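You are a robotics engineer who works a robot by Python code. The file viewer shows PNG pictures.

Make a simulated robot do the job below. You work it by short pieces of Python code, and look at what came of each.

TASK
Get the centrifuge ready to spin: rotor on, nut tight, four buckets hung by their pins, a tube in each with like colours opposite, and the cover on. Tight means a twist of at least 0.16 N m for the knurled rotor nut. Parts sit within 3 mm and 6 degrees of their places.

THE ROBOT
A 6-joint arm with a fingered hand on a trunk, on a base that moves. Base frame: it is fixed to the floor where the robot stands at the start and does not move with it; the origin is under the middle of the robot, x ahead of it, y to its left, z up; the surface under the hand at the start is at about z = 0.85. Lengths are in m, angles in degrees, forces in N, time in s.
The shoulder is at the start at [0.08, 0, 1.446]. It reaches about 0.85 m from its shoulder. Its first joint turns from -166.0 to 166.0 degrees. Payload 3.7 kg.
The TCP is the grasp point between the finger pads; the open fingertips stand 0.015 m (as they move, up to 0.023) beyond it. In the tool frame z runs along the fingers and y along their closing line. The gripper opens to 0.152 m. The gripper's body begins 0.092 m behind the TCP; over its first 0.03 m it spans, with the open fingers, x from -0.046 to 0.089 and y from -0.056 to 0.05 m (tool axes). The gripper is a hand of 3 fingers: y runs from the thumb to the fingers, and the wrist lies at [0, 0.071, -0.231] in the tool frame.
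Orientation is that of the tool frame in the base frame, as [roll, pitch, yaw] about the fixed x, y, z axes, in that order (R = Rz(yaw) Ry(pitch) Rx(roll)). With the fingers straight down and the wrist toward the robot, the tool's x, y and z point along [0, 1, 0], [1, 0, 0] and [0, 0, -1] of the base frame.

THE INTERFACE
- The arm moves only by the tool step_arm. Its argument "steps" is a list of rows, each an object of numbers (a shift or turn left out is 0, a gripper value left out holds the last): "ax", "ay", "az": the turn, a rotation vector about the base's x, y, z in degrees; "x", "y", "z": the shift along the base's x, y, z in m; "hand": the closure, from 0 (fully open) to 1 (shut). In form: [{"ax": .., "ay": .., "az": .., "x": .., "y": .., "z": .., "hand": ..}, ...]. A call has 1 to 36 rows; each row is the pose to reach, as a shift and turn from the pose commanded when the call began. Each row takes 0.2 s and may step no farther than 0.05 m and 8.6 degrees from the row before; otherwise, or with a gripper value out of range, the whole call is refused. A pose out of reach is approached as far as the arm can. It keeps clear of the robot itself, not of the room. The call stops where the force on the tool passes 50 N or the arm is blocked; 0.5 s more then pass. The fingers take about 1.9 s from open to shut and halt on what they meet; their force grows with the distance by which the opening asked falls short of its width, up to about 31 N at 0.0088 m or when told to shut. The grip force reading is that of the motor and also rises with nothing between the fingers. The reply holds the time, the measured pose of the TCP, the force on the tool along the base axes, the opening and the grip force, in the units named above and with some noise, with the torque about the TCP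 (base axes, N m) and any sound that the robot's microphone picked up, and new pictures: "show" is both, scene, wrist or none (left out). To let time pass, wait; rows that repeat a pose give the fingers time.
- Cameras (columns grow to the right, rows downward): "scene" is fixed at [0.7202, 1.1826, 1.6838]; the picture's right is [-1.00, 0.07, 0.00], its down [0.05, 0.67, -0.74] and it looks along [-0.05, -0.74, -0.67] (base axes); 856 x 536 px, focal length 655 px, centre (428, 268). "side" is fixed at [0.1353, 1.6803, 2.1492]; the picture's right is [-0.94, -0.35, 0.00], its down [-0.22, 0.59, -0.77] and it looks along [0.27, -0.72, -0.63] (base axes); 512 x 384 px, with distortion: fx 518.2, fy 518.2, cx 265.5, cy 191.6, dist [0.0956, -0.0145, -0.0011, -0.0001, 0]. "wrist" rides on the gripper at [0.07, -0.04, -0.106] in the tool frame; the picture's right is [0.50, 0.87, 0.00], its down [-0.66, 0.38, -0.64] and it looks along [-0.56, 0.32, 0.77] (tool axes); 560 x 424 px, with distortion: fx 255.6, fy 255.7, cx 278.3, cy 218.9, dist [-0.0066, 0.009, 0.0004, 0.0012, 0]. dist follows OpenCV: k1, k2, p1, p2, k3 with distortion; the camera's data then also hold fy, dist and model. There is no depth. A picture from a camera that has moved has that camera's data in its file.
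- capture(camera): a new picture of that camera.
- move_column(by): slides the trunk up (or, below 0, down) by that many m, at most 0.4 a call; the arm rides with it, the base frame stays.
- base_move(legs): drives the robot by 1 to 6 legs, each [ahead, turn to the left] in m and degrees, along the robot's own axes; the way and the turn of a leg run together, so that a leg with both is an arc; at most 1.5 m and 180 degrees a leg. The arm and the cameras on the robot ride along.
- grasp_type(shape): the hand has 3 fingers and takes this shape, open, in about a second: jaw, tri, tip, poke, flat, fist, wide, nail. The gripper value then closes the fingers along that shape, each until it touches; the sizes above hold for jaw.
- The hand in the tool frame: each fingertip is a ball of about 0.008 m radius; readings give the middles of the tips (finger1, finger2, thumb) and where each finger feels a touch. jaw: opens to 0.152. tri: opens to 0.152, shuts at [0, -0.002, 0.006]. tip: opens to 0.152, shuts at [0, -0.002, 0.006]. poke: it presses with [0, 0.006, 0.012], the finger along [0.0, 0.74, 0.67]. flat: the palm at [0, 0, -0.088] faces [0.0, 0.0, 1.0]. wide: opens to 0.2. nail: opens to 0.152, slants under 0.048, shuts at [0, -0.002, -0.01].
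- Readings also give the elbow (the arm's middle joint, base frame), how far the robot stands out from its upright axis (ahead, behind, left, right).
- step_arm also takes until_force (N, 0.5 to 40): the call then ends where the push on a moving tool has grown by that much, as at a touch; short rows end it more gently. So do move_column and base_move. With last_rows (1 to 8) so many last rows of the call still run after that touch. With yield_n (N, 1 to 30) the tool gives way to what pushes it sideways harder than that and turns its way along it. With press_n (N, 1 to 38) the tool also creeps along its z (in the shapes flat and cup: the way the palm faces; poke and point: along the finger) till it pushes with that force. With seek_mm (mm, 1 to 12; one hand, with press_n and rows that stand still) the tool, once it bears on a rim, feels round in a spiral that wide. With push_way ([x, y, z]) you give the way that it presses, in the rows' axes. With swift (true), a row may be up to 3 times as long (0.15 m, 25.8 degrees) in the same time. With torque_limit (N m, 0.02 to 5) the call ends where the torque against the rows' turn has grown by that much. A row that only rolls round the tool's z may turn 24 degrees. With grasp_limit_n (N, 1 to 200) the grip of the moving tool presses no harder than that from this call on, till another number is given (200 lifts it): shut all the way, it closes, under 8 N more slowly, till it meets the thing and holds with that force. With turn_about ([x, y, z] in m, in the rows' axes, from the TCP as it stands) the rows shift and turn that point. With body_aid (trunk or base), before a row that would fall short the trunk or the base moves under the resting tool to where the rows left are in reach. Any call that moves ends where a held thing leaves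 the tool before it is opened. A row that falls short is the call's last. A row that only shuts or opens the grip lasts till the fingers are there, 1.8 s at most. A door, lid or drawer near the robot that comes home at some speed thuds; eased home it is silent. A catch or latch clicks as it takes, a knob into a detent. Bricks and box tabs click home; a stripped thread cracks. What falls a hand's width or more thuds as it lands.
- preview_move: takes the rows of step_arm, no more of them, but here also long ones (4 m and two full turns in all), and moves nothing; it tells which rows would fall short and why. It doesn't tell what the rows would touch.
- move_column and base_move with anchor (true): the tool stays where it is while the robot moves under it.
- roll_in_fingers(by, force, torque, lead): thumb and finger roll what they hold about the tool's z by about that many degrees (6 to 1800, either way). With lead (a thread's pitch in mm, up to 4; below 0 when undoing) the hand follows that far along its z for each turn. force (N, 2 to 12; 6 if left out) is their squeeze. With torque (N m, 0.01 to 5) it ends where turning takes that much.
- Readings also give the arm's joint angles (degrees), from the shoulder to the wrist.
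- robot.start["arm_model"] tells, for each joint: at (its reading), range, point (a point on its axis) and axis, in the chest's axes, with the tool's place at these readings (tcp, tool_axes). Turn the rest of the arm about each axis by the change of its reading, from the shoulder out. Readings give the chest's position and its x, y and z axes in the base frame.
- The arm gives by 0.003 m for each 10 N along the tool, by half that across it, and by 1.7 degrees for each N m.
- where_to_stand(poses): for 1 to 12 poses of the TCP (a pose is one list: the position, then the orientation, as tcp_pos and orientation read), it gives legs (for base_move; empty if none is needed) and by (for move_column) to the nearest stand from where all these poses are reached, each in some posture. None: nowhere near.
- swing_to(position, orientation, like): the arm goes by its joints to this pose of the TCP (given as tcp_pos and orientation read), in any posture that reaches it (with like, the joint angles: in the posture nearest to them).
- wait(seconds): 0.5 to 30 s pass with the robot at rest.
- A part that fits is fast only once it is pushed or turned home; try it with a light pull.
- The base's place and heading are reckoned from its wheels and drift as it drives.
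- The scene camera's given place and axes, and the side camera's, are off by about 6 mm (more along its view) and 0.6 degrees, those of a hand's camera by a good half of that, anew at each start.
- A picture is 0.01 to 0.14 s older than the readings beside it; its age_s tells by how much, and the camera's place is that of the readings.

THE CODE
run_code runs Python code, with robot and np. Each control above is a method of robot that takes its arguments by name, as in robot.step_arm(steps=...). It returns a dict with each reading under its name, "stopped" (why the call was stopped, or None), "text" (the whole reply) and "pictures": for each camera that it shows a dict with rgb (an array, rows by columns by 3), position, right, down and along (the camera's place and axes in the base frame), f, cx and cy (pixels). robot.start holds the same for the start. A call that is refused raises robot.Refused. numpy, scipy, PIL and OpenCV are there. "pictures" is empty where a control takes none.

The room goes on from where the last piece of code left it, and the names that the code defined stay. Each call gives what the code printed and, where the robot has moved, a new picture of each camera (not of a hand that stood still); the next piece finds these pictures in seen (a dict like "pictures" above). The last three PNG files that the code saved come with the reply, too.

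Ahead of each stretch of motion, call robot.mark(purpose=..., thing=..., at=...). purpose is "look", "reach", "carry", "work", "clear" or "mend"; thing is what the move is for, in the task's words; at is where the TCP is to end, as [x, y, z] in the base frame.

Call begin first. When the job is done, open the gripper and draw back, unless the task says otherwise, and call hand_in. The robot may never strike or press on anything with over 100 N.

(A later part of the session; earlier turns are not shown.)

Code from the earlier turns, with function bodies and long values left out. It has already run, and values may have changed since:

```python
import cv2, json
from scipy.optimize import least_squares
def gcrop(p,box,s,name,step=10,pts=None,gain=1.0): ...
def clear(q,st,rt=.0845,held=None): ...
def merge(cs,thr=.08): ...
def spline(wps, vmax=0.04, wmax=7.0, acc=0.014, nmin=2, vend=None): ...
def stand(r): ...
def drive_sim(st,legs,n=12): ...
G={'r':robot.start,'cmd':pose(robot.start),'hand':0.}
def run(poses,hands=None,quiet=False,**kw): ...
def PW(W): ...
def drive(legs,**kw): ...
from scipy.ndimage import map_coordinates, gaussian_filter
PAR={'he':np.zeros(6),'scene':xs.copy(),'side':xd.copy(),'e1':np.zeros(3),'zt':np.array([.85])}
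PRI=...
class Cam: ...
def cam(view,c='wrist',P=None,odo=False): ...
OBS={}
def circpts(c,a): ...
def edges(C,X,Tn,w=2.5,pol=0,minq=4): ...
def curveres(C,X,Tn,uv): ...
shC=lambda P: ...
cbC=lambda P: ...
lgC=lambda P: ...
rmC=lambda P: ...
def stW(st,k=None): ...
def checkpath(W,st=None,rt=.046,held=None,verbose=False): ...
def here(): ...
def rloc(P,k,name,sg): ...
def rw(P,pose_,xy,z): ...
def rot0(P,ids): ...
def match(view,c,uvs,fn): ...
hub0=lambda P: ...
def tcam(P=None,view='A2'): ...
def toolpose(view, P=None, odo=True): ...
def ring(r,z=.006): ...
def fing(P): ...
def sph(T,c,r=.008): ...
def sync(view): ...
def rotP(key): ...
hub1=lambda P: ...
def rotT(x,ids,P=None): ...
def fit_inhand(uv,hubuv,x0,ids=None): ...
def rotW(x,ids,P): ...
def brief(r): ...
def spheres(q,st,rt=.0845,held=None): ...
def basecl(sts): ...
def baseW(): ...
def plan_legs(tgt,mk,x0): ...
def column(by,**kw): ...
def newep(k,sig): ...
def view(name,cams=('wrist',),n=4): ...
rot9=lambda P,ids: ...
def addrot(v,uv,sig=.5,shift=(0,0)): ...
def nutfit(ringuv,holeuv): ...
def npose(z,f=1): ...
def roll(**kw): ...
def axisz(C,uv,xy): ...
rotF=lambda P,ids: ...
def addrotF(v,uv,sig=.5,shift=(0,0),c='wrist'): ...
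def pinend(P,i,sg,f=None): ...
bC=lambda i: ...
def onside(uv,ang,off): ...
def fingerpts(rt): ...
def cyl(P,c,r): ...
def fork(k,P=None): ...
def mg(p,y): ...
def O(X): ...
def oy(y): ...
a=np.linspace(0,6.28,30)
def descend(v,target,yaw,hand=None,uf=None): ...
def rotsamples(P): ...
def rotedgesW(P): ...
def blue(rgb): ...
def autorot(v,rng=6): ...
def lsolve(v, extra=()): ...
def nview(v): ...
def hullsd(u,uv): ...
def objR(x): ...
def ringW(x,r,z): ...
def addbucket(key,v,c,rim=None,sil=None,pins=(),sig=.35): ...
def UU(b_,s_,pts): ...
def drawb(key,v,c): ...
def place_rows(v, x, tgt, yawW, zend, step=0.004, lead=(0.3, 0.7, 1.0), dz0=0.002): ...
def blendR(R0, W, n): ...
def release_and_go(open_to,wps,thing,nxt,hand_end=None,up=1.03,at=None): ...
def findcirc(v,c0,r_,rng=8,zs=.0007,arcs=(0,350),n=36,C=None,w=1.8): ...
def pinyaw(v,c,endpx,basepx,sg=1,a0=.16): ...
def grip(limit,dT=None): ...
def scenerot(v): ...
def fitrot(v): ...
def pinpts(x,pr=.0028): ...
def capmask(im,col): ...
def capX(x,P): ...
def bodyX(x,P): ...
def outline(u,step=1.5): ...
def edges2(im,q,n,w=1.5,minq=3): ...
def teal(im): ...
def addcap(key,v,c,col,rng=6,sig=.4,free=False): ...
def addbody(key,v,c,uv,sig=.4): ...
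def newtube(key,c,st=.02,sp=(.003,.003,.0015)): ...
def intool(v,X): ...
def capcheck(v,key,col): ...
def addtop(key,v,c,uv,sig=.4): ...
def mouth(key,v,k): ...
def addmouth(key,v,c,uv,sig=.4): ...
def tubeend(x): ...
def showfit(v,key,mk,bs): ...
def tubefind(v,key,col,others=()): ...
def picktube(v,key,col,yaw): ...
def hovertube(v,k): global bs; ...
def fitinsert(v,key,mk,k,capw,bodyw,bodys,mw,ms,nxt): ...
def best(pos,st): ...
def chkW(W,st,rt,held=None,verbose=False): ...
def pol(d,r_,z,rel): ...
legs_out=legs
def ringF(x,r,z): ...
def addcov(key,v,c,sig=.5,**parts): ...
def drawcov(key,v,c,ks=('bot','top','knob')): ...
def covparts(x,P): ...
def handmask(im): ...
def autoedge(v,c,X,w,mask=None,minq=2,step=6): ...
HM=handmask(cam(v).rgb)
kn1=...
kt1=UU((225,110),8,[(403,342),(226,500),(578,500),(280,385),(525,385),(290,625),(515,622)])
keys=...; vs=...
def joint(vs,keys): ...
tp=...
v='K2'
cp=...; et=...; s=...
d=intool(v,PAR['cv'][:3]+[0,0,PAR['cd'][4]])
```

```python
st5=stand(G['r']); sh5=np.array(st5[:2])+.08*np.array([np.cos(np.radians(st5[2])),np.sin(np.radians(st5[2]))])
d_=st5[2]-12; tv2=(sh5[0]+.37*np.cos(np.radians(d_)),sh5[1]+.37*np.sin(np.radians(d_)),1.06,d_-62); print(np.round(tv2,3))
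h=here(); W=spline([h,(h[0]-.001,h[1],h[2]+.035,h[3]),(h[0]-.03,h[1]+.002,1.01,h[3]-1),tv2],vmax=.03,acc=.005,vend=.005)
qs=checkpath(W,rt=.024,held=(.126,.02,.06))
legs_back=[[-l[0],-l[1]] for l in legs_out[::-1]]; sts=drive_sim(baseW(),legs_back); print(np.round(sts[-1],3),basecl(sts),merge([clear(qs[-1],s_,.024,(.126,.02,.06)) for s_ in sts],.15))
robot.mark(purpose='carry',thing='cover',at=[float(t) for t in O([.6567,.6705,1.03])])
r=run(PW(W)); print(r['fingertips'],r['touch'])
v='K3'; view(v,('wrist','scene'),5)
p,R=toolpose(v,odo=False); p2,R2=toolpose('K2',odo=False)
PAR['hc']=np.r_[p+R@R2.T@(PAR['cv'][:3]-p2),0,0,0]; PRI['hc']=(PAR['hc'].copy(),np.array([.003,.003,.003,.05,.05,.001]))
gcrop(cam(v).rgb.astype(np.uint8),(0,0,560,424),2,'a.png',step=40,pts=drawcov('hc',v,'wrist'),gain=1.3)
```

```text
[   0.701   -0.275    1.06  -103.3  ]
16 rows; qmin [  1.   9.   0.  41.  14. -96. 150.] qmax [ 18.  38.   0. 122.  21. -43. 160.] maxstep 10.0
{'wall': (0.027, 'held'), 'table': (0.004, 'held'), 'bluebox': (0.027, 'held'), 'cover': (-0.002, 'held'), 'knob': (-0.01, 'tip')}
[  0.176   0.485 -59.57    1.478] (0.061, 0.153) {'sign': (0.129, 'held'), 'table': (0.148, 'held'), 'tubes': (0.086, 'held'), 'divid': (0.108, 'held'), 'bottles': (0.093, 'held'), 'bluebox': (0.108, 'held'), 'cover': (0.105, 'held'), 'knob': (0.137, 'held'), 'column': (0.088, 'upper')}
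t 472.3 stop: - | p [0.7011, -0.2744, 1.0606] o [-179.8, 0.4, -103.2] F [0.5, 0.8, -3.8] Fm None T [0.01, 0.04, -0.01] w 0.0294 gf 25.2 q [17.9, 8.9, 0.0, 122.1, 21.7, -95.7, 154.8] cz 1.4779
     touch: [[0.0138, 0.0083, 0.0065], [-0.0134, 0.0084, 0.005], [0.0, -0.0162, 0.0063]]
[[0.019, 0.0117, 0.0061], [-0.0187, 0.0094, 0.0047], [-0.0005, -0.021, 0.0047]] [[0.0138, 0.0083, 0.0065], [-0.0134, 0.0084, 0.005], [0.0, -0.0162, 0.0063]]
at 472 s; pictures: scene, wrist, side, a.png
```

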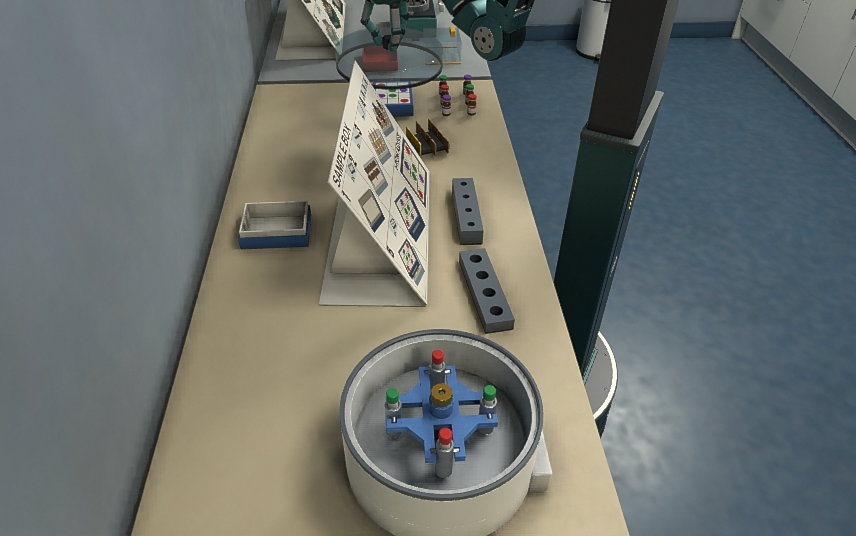

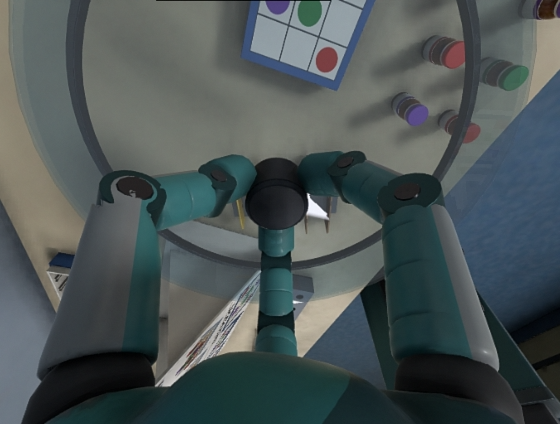

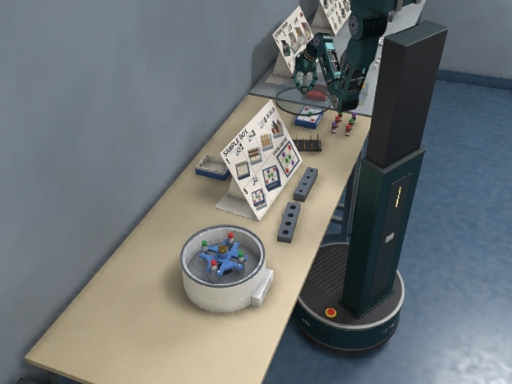

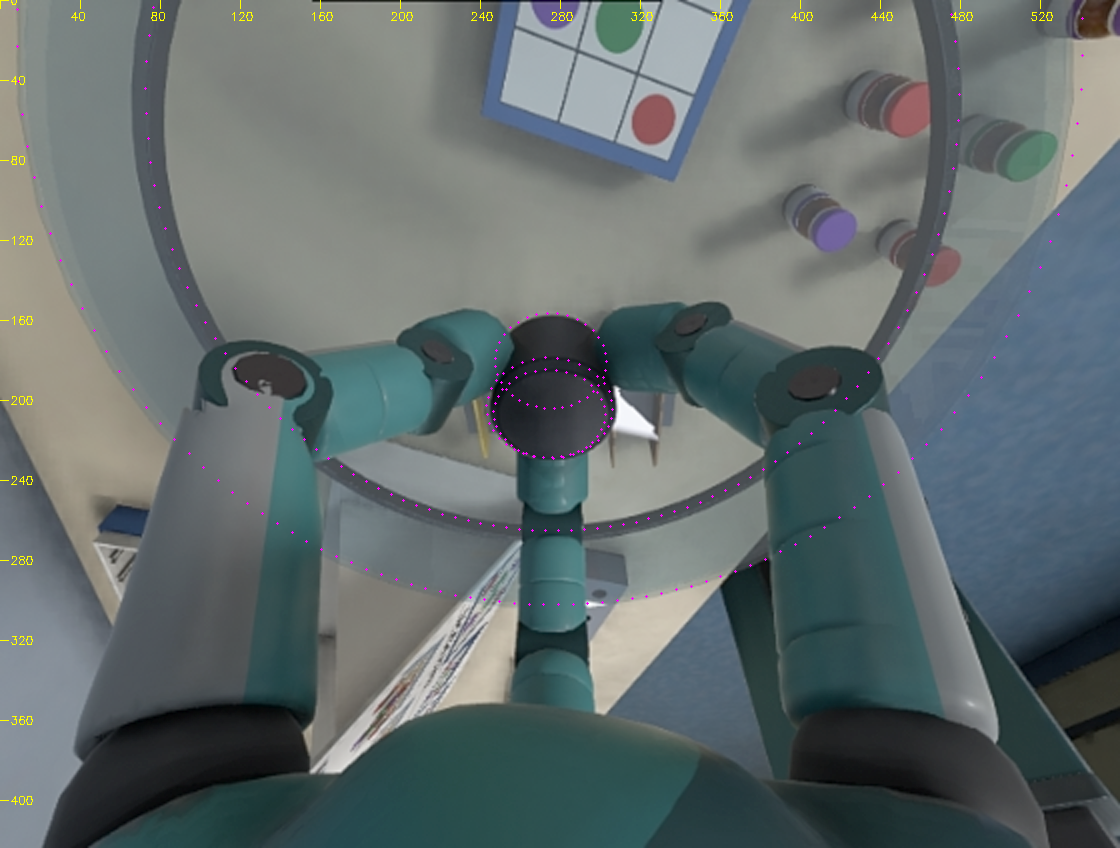

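```python
r=drive(legs_back); newep(6,np.array([.01,.01,.015])); print(baseW(),r['fingertips'],r['touch'])
v='L0'; view(v,('wrist','scene','side'),5)
C=cam(v); p,R=toolpose(v,odo=False)
gcrop(C.rgb.astype(np.uint8),(0,0,560,424),2,'a.png',step=40,pts=np.vstack([C.proj(np.array([PAR[k] for k in('tr1','tr2','tr3','signBotFar','signBotNear')]))]),gain=1.3)
```

```text
t 478.3 stop: - | p [0.3464, 0.0806, 1.0596] o [179.8, 0.4, -133.8] F [-0.5, 0.0, -2.8] Fm None T [0.0, -0.01, -0.05] w 0.0293 gf 25.1 q [17.8, 9.2, 0.0, 121.8, 21.5, -96.1, 155.0] cz 1.4767
     touch: [[0.0133, 0.009, 0.0068], [-0.013, 0.0074, 0.0048], [-0.0003, -0.016, 0.0049]]
base [0.1905, 0.5019, -60.3]
(np.float64(0.18286849346041603), np.float64(0.49018576769380773), np.float64(-60.470033649902184), 1.4767) [[0.0178, 0.011, 0.0058], [-0.0171, 0.009, 0.005], [-0.0005, -0.021, 0.0047]] [[0.0133, 0.009, 0.0068], [-0.013, 0.0074, 0.0048], [-0.0003, -0.016, 0.0049]]
at 478 s; pictures: scene, wrist, side, a.png
```

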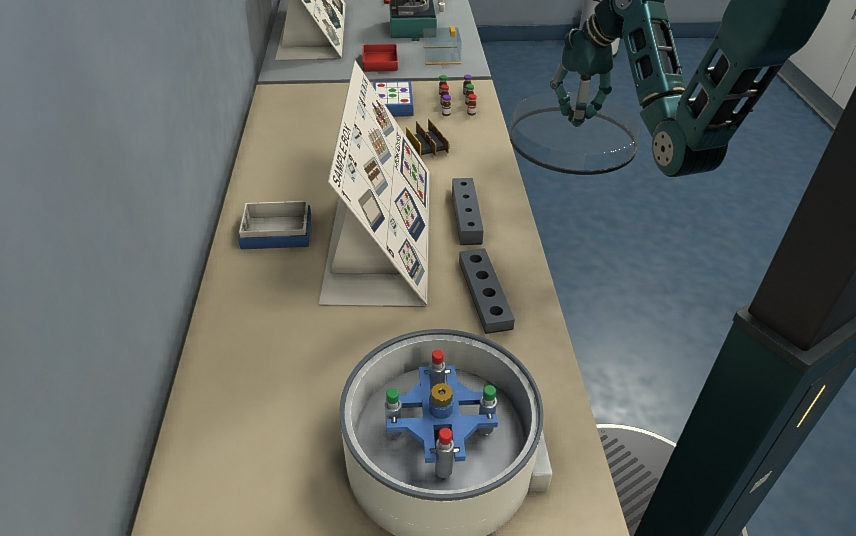

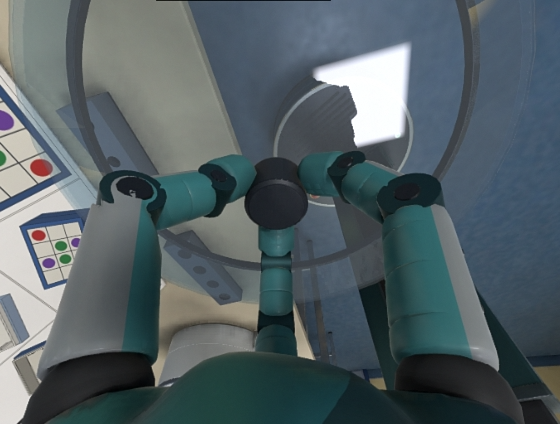

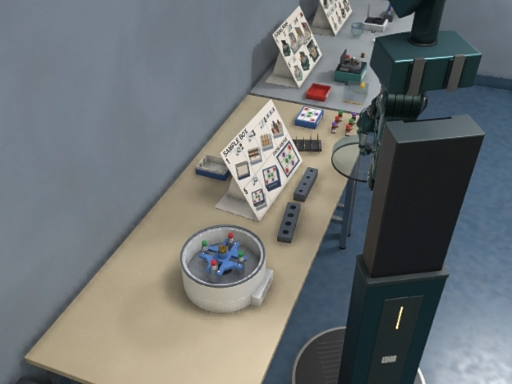

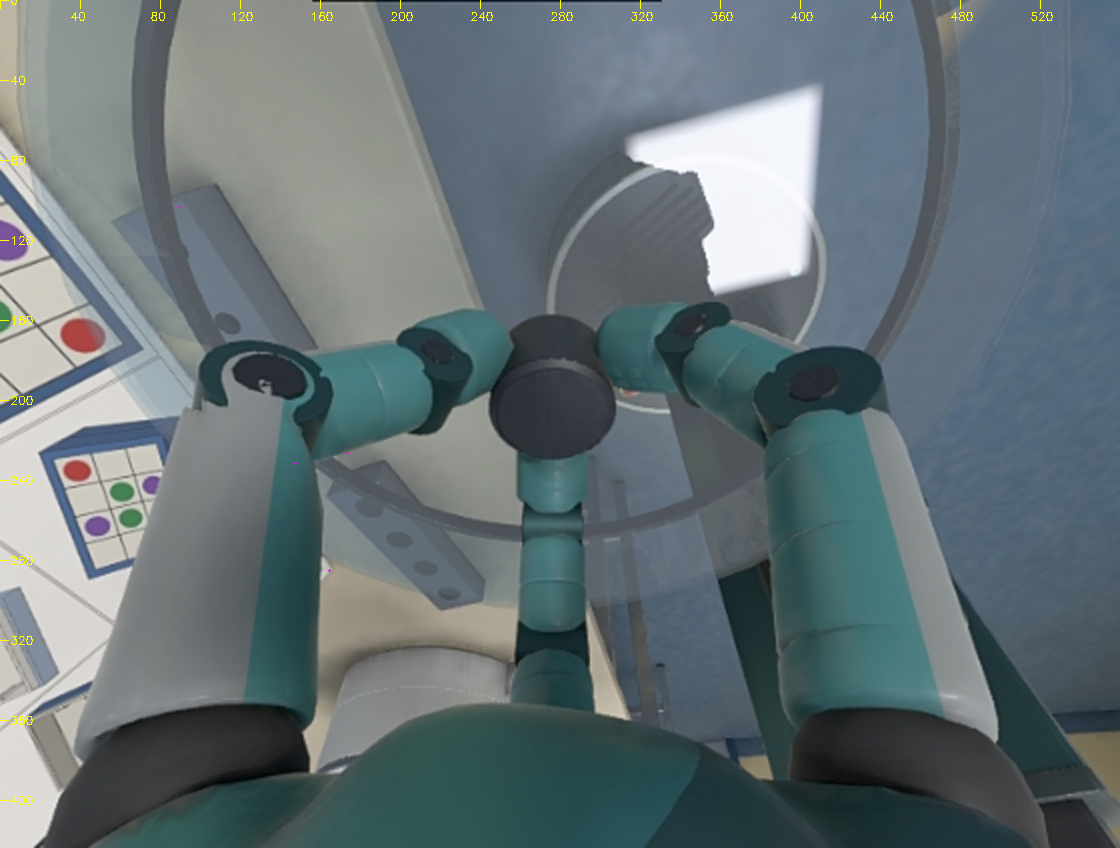

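```python
st6=stand(G['r']); sh=np.array(st6[:2])+.08*np.array([np.cos(np.radians(st6[2])),np.sin(np.radians(st6[2]))])
sp=O([*PAR['rF'][:2],1.05]); h=here(); dd=np.degrees(np.arctan2(*(sp[:2]-sh)[::-1])); print(sp,dd,h)
yt=dd-55
W=spline([h,pol(-45,.345,1.085,-60),pol(-12,.335,1.098,-58),pol(14,.375,1.10,-56),(sp[0]-.014,sp[1]-.018,1.096,yt-2),(sp[0],sp[1],1.075,yt),(sp[0],sp[1],1.05,yt)],vmax=.03,wmax=5,acc=.005,vend=.004)
qs=checkpath(W,rt=.024,held=(.126,.02,.06),verbose=True)
```

```text
[0.6637 0.6835 1.05  ] 30.393453257799294 [np.float64(0.3464), np.float64(0.0806), np.float64(1.0596), np.float64(-133.8)]
[   0.349    0.082    1.06  -133.232    0.       0.   ] [ 17.   9.   0. 123.  21. -96. 155.]
[   0.356    0.086    1.062 -131.937    0.       0.   ] [ 16.   9.   0. 123.  21. -96. 155.]
[   0.367    0.093    1.064 -129.879    0.       0.   ] [ 14.   9.   0. 124.  21. -97. 155.]
[   0.382    0.102    1.067 -127.044    0.       0.   ] [ 11.   8.   0. 125.  22. -98. 155.]
[   0.4      0.115    1.071 -123.398    0.       0.   ] [  8.   8.   0. 126.  22. -99. 155.]
[   0.421    0.131    1.075 -118.912    0.       0.   ] [   4.    8.    0.  127.   22. -100.  156.]
[   0.442    0.149    1.079 -114.062    0.       0.   ] [  -0.    9.    0.  128.   23. -101.  156.]
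[   0.46     0.168    1.082 -109.211    0.       0.   ] [  -5.    9.    0.  129.   23. -102.  156.]
[   0.477    0.188    1.085 -104.36     0.       0.   ] [  -9.    8.    0.  130.   24. -103.  156.]
[  0.491   0.21    1.088 -99.509   0.      0.   ] [ -13.    8.    0.  131.   24. -104.  155.]
[  0.505   0.232   1.09  -94.659   0.      0.   ] [ -17.    8.    0.  131.   25. -105.  155.]
[  0.517   0.256   1.092 -89.808   0.      0.   ] [ -21.    8.    0.  132.   25. -106.  155.]
[  0.529   0.281   1.094 -84.957   0.      0.   ] [ -26.    8.    0.  133.   25. -106.  155.]
[  0.539   0.306   1.096 -80.107   0.      0.   ] [ -31.    8.    0.  133.   25. -107.  156.]
[  0.549   0.332   1.097 -75.256   0.      0.   ] [ -35.    9.    0.  133.   25. -107.  156.]
[  0.558   0.358   1.098 -70.405   0.      0.   ] [ -40.    9.    0.  133.   25. -107.  156.]
[  0.565   0.383   1.098 -65.555   0.      0.   ] [ -45.    9.    0.  132.   26. -107.  155.]
[  0.571   0.409   1.099 -60.704   0.      0.   ] [ -49.   10.    0.  132.   26. -107.  155.]
[  0.576   0.435   1.099 -55.853   0.      0.   ] [ -53.   11.    0.  131.   26. -107.  155.]
[  0.581   0.462   1.1   -51.003   0.      0.   ] [ -58.   12.    0.  129.   26. -107.  154.]
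[  0.587   0.49    1.1   -46.31    0.      0.   ] [ -63.   13.    0.  127.   26. -106.  154.]
[  0.594   0.519   1.1   -42.214   0.      0.   ] [ -67.   15.    0.  124.   26. -105.  154.]
[  0.602   0.547   1.1   -38.787   0.      0.   ] [ -71.   17.    0.  121.   25. -104.  153.]
[  0.611   0.574   1.1   -35.761   0.      0.   ] [ -75.   19.    0.  117.   25. -102.  153.]
[  0.621   0.602   1.099 -32.981   0.      0.   ] [ -78.   21.    0.  113.   24. -100.  153.]
[  0.631   0.628   1.098 -30.372   0.      0.   ] [-81.  24.   0. 108.  24. -98. 152.]
[  0.642   0.651   1.097 -28.086   0.      0.   ] [-83.  27.   0. 102.  24. -96. 151.]
[  0.653   0.67    1.094 -26.117   0.      0.   ] [-85.  29.   0.  97.  24. -93. 149.]
[  0.661   0.681   1.083 -24.908   0.      0.   ] [-85.  31.   0.  92.  24. -90. 147.]
[  0.664   0.684   1.07  -24.607   0.      0.   ] [-85.  30.   0.  90.  25. -88. 146.]
[  0.664   0.684   1.06  -24.607   0.      0.   ] [-85.  30.   0.  89.  25. -86. 145.]
[  0.664   0.684   1.053 -24.607   0.      0.   ] [-85.  29.   0.  88.  25. -85. 145.]
[  0.664   0.684   1.05  -24.607   0.      0.   ] [-85.  29.   0.  87.  25. -84. 145.]
33 rows; qmin [ -85.    8.    0.   87.   21. -107.  145.] qmax [ 17.  31.   0. 133.  26. -84. 156.] maxstep 5.0
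{'bowl': (0.013, 'held'), 'stud': (0.038, 'held')}
at 478 s; pictures: none, as the robot has not moved
```

```python
r=run(blendR(G['cmd'][1],W,4)); print(r['fingertips'],r['touch'])
v='L1'; view(v,('wrist','scene','side'),8)
p,R=toolpose(v,odo=False)
PAR['hc']=np.r_[p+R@R2.T@(PAR['cv'][:3]-p2),0,0,0]; PRI['hc']=(PAR['hc'].copy(),np.array([.004,.004,.003,.05,.05,.001]))
C=cam(v); X,_=rotedgesW(PAR)
gcrop(C.rgb.astype(np.uint8),(0,0,560,424),2,'a.png',step=40,pts=np.vstack([C.proj(X),C.proj(circpts([*PAR['rF'][:2],*PAR['rim']],a))]),gain=1.2)
gcrop(cam(v,'scene').rgb.astype(np.uint8),(325,280,560,520),4,'b.png',step=20)
```

```text
t 486.1 stop: - | p [0.6626, 0.6818, 1.0501] o [-179.8, 0.0, -24.8] F [0.3, 0.1, -3.6] Fm None T [0.0, 0.01, 0.02] w 0.0294 gf 24.9 q [-85.3, 28.5, 0.0, 88.3, 24.5, -84.5, 144.7] cz 1.4779
     touch: [[0.0139, 0.0088, 0.0047], [-0.0132, 0.0079, 0.0053], [0.0, -0.016, 0.0047]]
[[0.0174, 0.0104, 0.0045], [-0.0171, 0.009, 0.005], [-0.0005, -0.021, 0.0047]] [[0.0139, 0.0088, 0.0047], [-0.0132, 0.0079, 0.0053], [0.0, -0.016, 0.0047]]
at 486 s; pictures: scene, wrist, side, a.png, b.png
```

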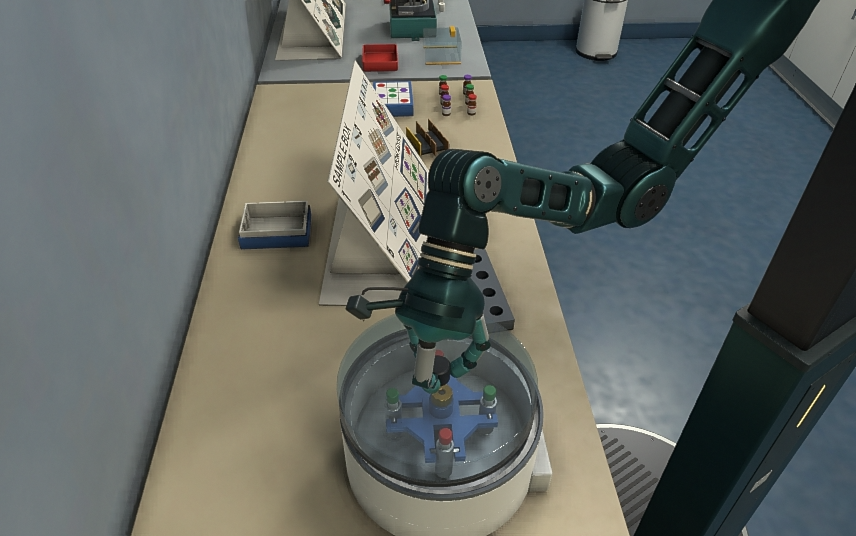

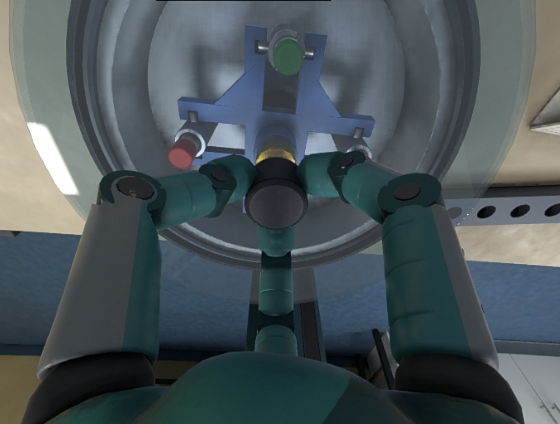

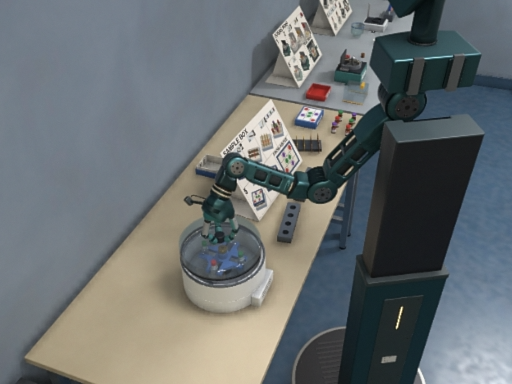

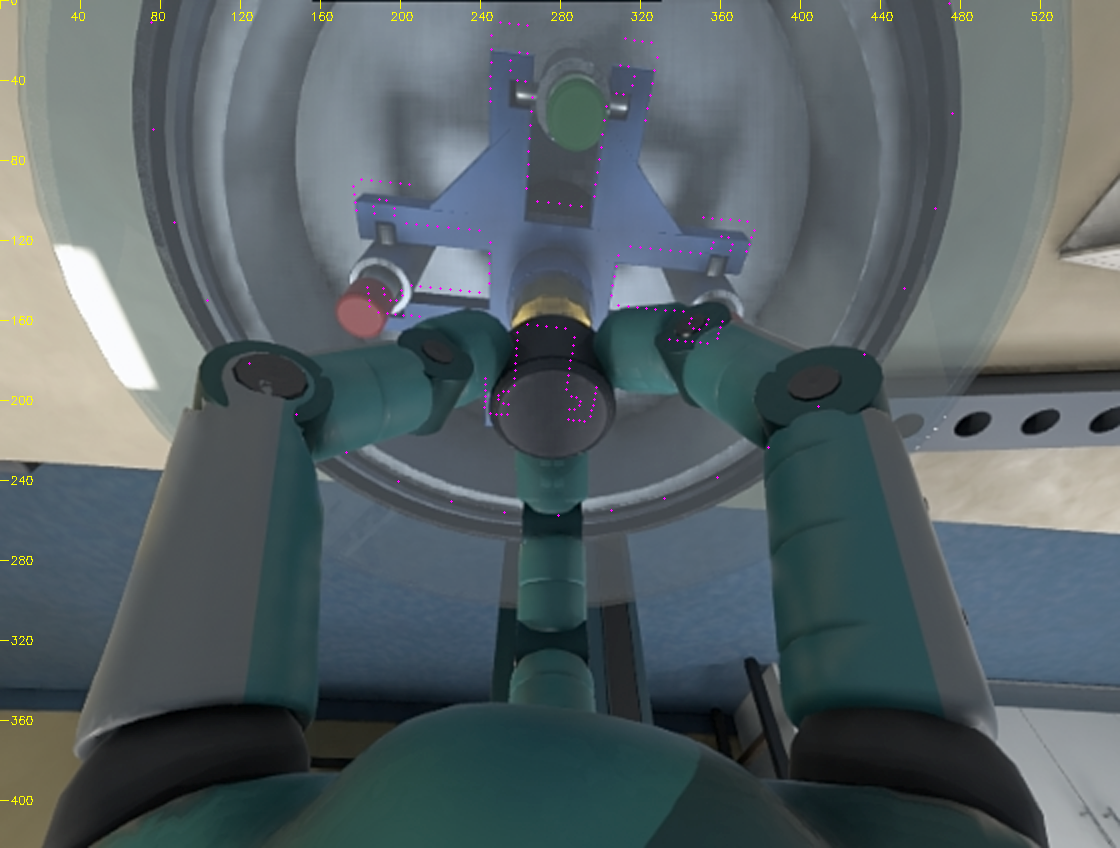

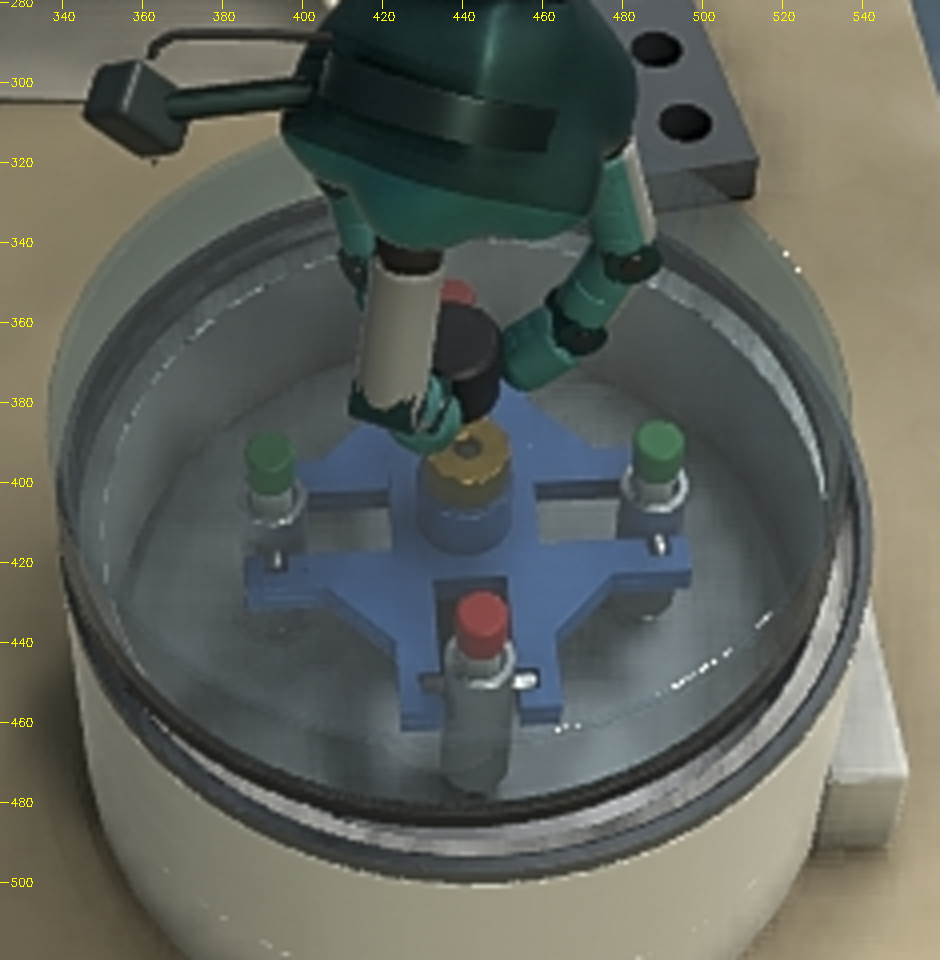

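```python
HM3=handmask(cam(v).rgb); HM3[150:235,240:312]=1
PRI['e6']=(PAR['e5'].copy(),np.array([.01,.01,.015]))
C=cam(v); X,Tn=rotedgesW(PAR); u=C.proj(X); t=C.proj(X+Tn*1e-4)-u; t/=np.linalg.norm(t,axis=1)[:,None]
g=gaussian_filter(C.rgb.astype(float),(.7,.7,0)); gy,gx=np.gradient(g,axis=(0,1)); S=lambda im,q:map_coordinates(im,[q[:,1],q[:,0]],order=1)
vis=(u[:,1]<143)&(u[:,1]>5)
sc_=[(np.minimum(np.sqrt(sum((S(gx[...,k],u[vis]+[dx,dy])*t[vis,1]-S(gy[...,k],u[vis]+[dx,dy])*t[vis,0])**2 for k in range(3))),15).sum(),dx,dy) for dx in np.arange(-4,4.1,.5) for dy in np.arange(0,12.1,.5)]
d=np.array(max(sc_)[1:]); print(d)
for it in range(3):
    C2=cam(v); C2.K=C2.K.copy(); C2.K[:2,2]+=d if it==0 else 0
    ok=np.where(vis)[0]; uv,keep=edges(C2,X[ok],Tn[ok],1.5 if it==0 else 1.1,0,2.5); idr=ok[keep]
    OBS[('rotE',v,'wrist')]=(v,'wrist',lambda C,P,idr=idr,uv=uv:curveres(C,X[idr],Tn[idr],uv)/.7); s=lsolve(v,['e6'])
print(len(uv),np.sqrt(np.mean(s.fun**2)),PAR['e6'],PAR['n_'+v],'tcp world',toolpose(v,odo=False)[0])
p,R=toolpose(v,odo=False)
PAR['hc']=np.r_[p+R@R2.T@(PAR['cv'][:3]-p2),0,0,0]; PRI['hc']=(PAR['hc'].copy(),np.array([.004,.004,.003,.05,.05,.001]))
gcrop(cam(v).rgb.astype(np.uint8),(160,10,400,180),4.5,'a.png',step=20,pts=cam(v).proj(X),gain=1.2)
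gcrop(cam(v,'scene').rgb.astype(np.uint8),(325,300,560,510),4.5,'b.png',step=20,pts=drawcov('hc',v,'scene'))
```

```text
[-1.5 10. ]
108 0.47344567615158245 [-0.001  -0.0131 -0.0074] [ 0.0001  0.     -0.0008 -0.0002 -0.     -0.0001] tcp world [0.662  0.6697 1.0501]
at 486 s; pictures: a.png, b.png
```

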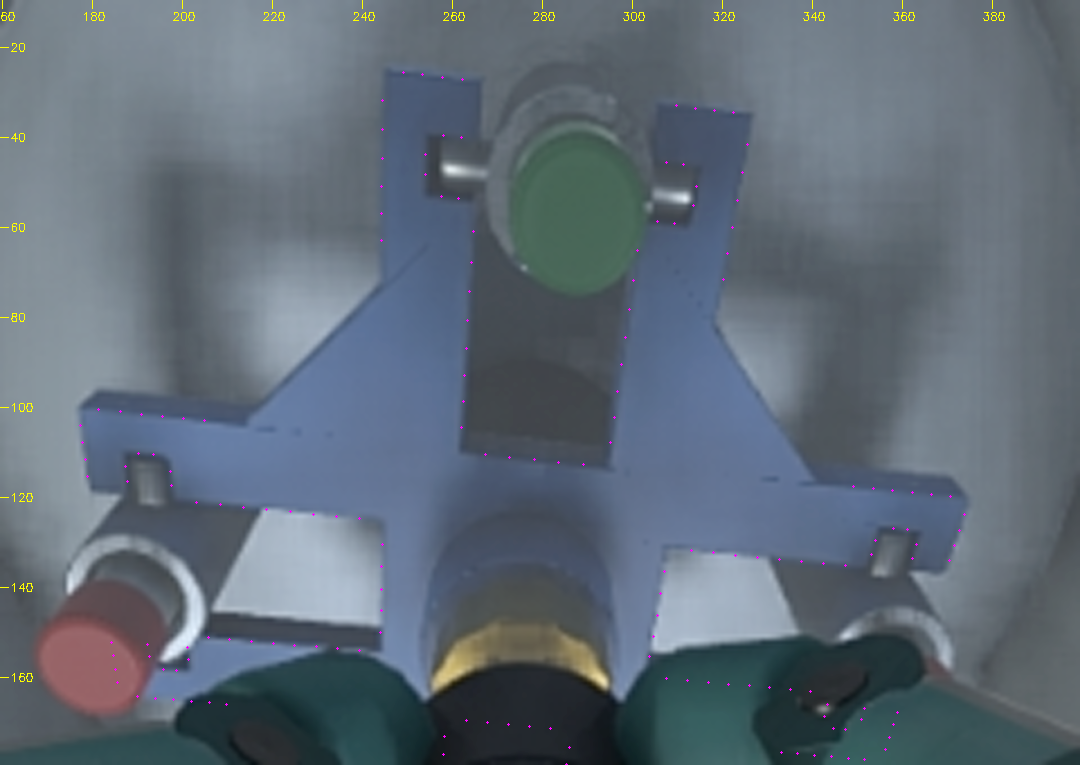

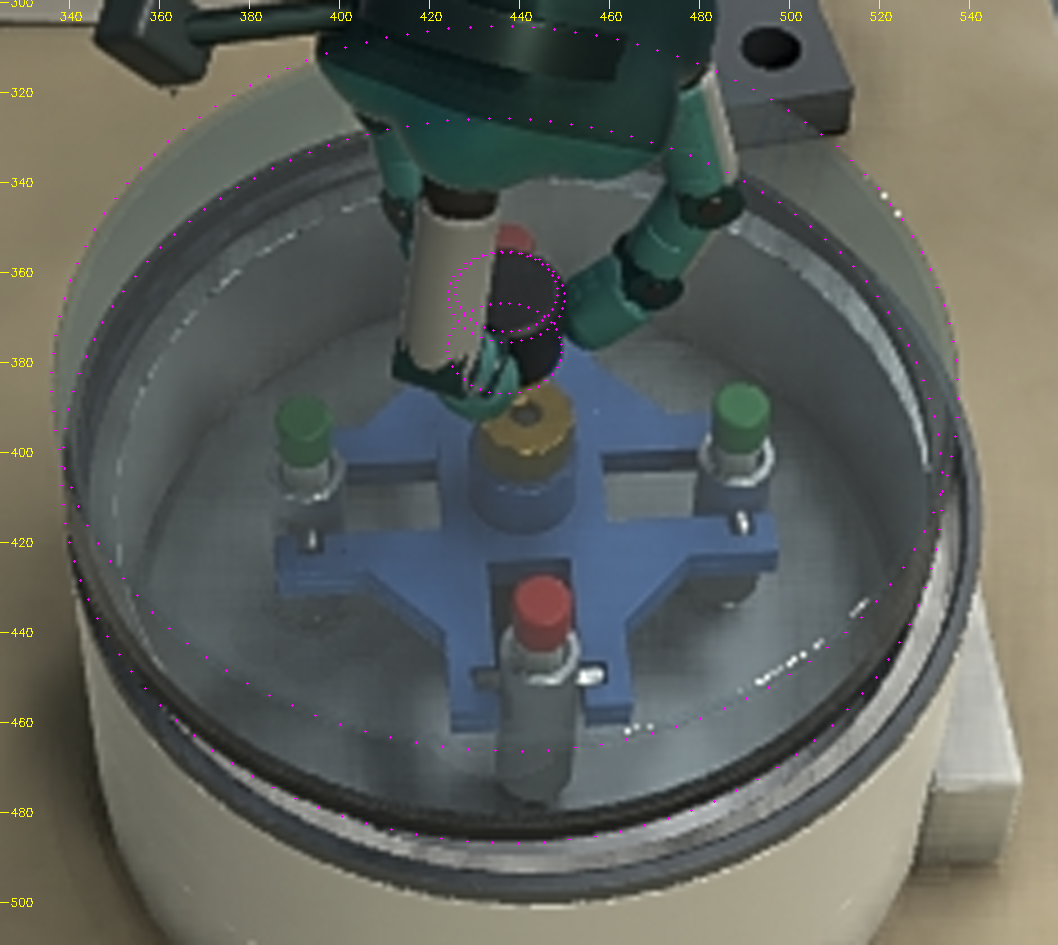

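```python
HS=np.zeros(cam(v,'scene').rgb.shape[:2],np.uint8); HS[280:350,380:515]=1
def pick_scene(X,w,sel,view_=v):
    C=cam(view_,'scene'); q,n=outline(C.proj(X),4); ok=sel(q)&(HS[q[:,1].astype(int),q[:,0].astype(int)]==0 if view_==v else True); return edges2(C.rgb,q[ok],n[ok],w,2)[0]
for it in range(2):
    cp=covparts(PAR['hc'],PAR); w=2.5 if it==0 else 1.3
    et=autoedge(v,'wrist',cp['top'],w,HM3); ek=autoedge(v,'wrist',cp['knob'],w,None,step=8); ek=ek[(ek[:,1]>200)|(np.abs(ek[:,0]-276)<15)]
    addcov('hc',v,'wrist',sig=.8,knob=ek,top=et)
    sb=pick_scene(cp['bot'],1.5,lambda q:(q[:,1]>445)&(q[:,0]>365)); st_=pick_scene(cp['top'],1.5,lambda q:(q[:,1]<385))
    addcov('hc',v,'scene',sig=.6,bot=sb,top=st_)
    s=joint((v,),['hc','e6','n_'+v])
x=PAR['hc']; print('tilt deg',np.degrees(x[3:5]),len(et),len(sb),len(st_),'knob top in tool',intool(v,objR(x)@[0,0,PAR['cd'][4]]+x[:3]))
# bowl rim from the uncovered scene picture
C0=cam('J0','scene'); c0=[*PAR['rF'][:2],*PAR['rim']]
gcrop(C0.rgb.astype(np.uint8),(490,370,560,440),13,'a.png',pts=np.vstack([C0.proj(ringF(np.r_[c0[:3],0,0,0],r_,z_)) for r_,z_ in((.1344,0),(.128,0),(.118,-.004))]))
gcrop(cam(v,'scene').rgb.astype(np.uint8),(325,300,560,510),4.5,'b.png',step=20,pts=drawcov('hc',v,'scene'))
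gcrop(cam(v).rgb.astype(np.uint8),(0,0,560,424),2,'c.png',step=40,pts=drawcov('hc',v,'wrist'),gain=1.2)
```

```text
hc [ 0.6625  0.6706  0.9899  0.0091  0.0027 -0.    ] [0.0001 0.0001 0.0002 0.0017 0.0024 0.001 ]
e6 [-0.0009 -0.0131 -0.0074] [0.0012 0.0011 0.0025]
n_L1 [ 0.0001  0.     -0.0009  0.0005  0.     -0.    ] [0.0011 0.0011 0.0002 0.0018 0.0018 0.0018]
rms 0.7264542363043148
hc [ 0.6624  0.6707  0.9899  0.0108  0.0022 -0.    ] [0.0001 0.0001 0.0002 0.0015 0.0024 0.001 ]
e6 [-0.0008 -0.013  -0.0073] [0.0012 0.0011 0.0025]
n_L1 [ 0.0001  0.     -0.0008  0.001  -0.0001 -0.0002] [0.0011 0.0011 0.0002 0.0019 0.0017 0.0018]
rms 0.5548527734335519
tilt deg [0.6176 0.125 ] 73 40 35 knob top in tool [ 0.0003 -0.0004 -0.0063]
at 486 s; pictures: a.png, b.png, c.png
```

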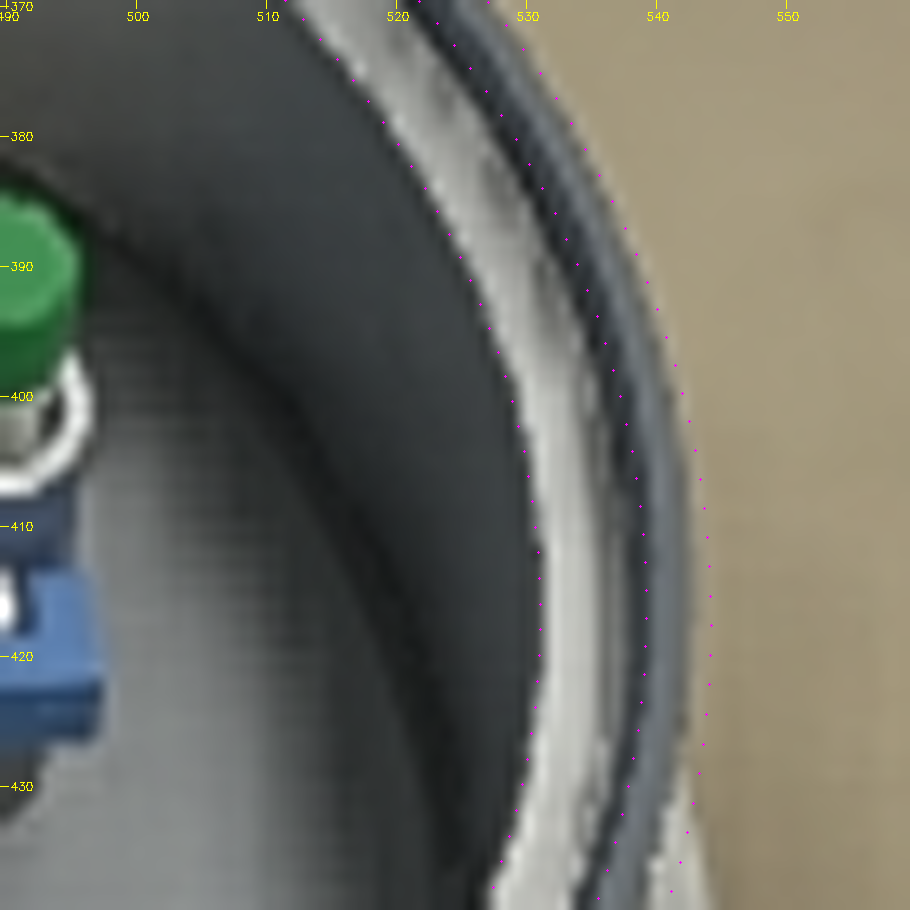

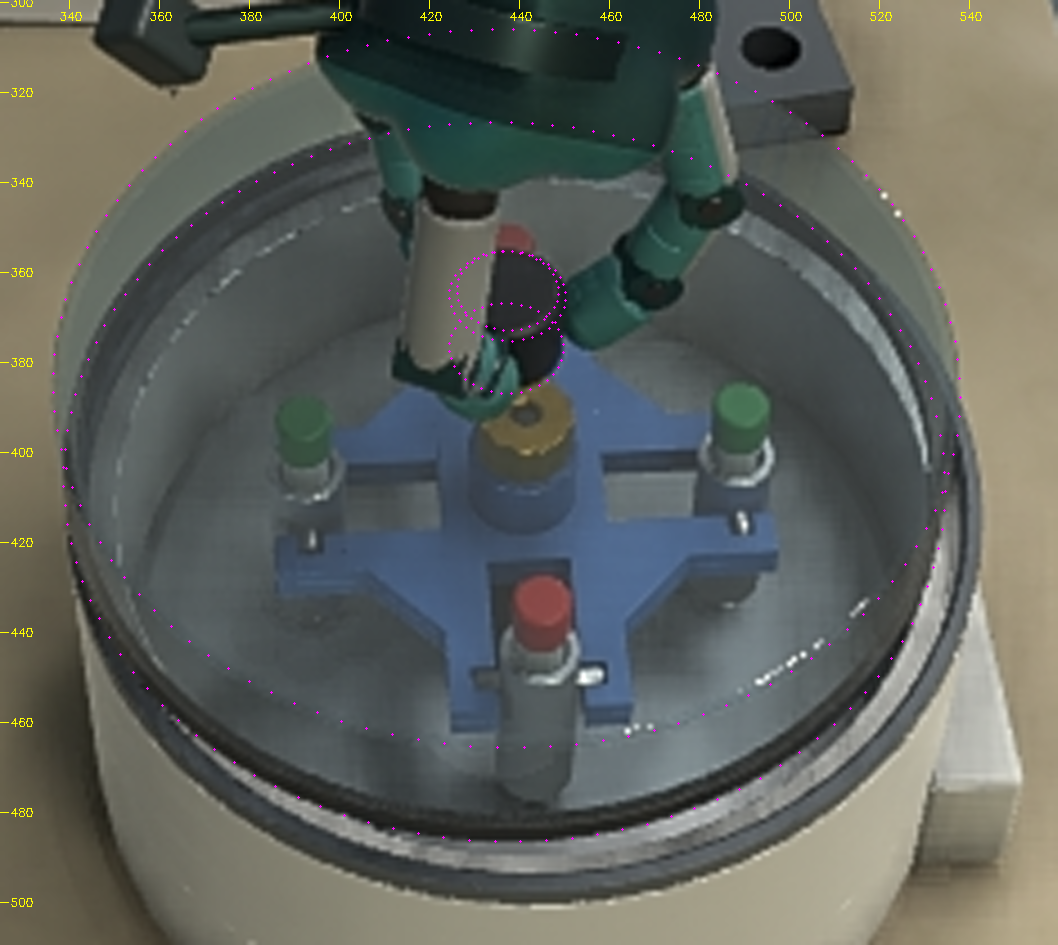

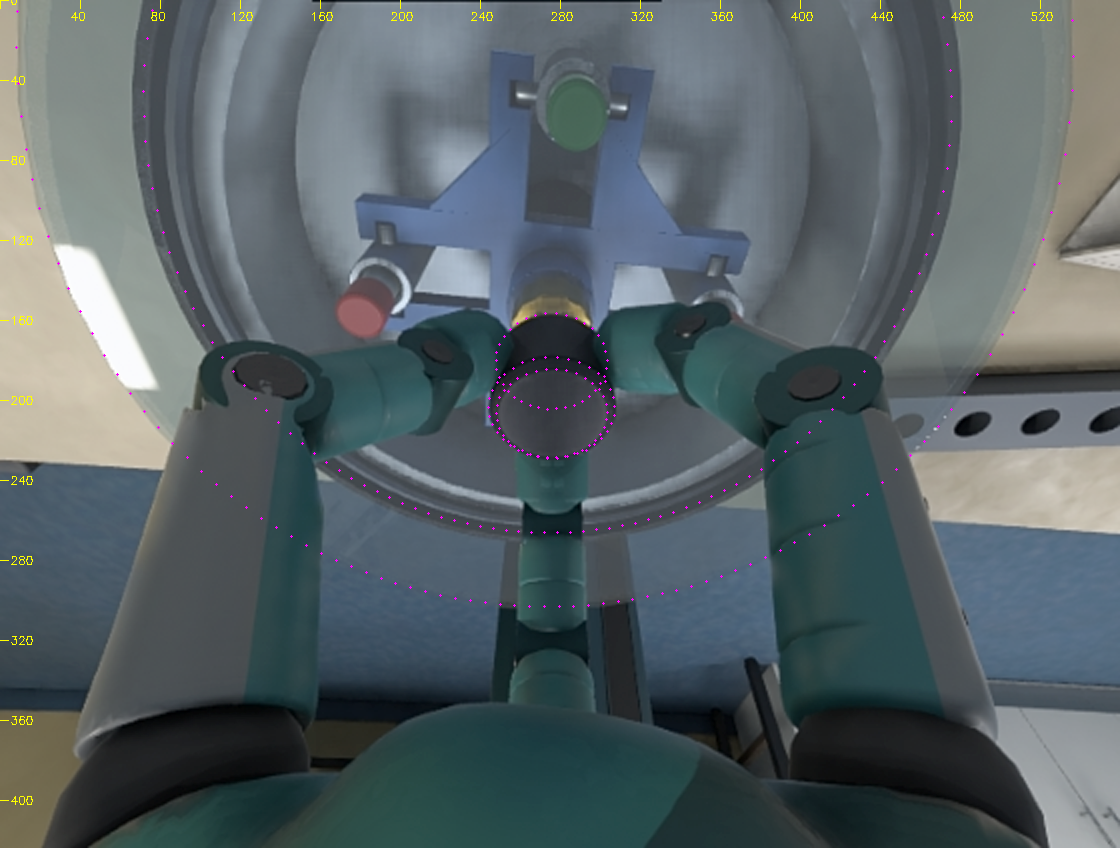

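```python
def fitring(C,c,sel,w,fixz=.0008):
    c=np.array(c,float); z0=c[2]
    for it in range(2):
        q,n=outline(C.proj(ringF(np.r_[c[:3],0,0,0],c[3],0)),4); ok=sel(q); uv=edges2(C.rgb,q[ok],n[ok],w if it==0 else 1.,3)[0]
        s=least_squares(lambda x_:np.r_[hullsd(C.proj(ringF(np.r_[x_[:3],0,0,0],x_[3],0)),uv)/.35,(x_[2]-z0)/fixz],c,loss='soft_l1',x_scale=.001); c=s.x
    print(c,len(uv),np.sqrt(np.mean(s.fun**2))*.35); return c
c_in=fitring(C0,[.6567,.6705,.968,.118],lambda q:q[:,1]<470,1.8,.002)
c_out=fitring(C0,[.6567,.6705,.972,.1328],lambda q:q[:,1]<440,1.8,.002)
c_top=fitring(C0,[.6567,.6705,.972,.128],lambda q:q[:,1]>440,1.8,.002)
gcrop(C0.rgb.astype(np.uint8),(325,315,560,510),4.5,'b.png',step=20,pts=np.vstack([C0.proj(ringF(np.r_[c_[:3],0,0,0],c_[3],0)[::2]) for c_ in(c_in,c_out,c_top)]))
gcrop(C0.rgb.astype(np.uint8),(410,470,480,510),14,'a.png',pts=np.vstack([C0.proj(ringF(np.r_[c_[:3],0,0,0],c_[3],0)) for c_ in(c_in,c_out,c_top)]))
gcrop(C0.rgb.astype(np.uint8),(400,320,470,350),14,'c.png',pts=np.vstack([C0.proj(ringF(np.r_[c_[:3],0,0,0],c_[3],0)) for c_ in(c_in,c_out,c_top)]))
print(PAR['rF'])
```

```text
[0.6561 0.67   0.968  0.1178] 99 0.15894608248901548
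[0.656  0.667  0.972  0.1329] 83 0.16376773746402723
[0.6554 0.6666 0.972  0.1329] 49 0.1353198266555013
[ 0.6566  0.6704  0.9662  0.0012  0.0009 -0.0137]
at 486 s; pictures: b.png, a.png, c.png
```

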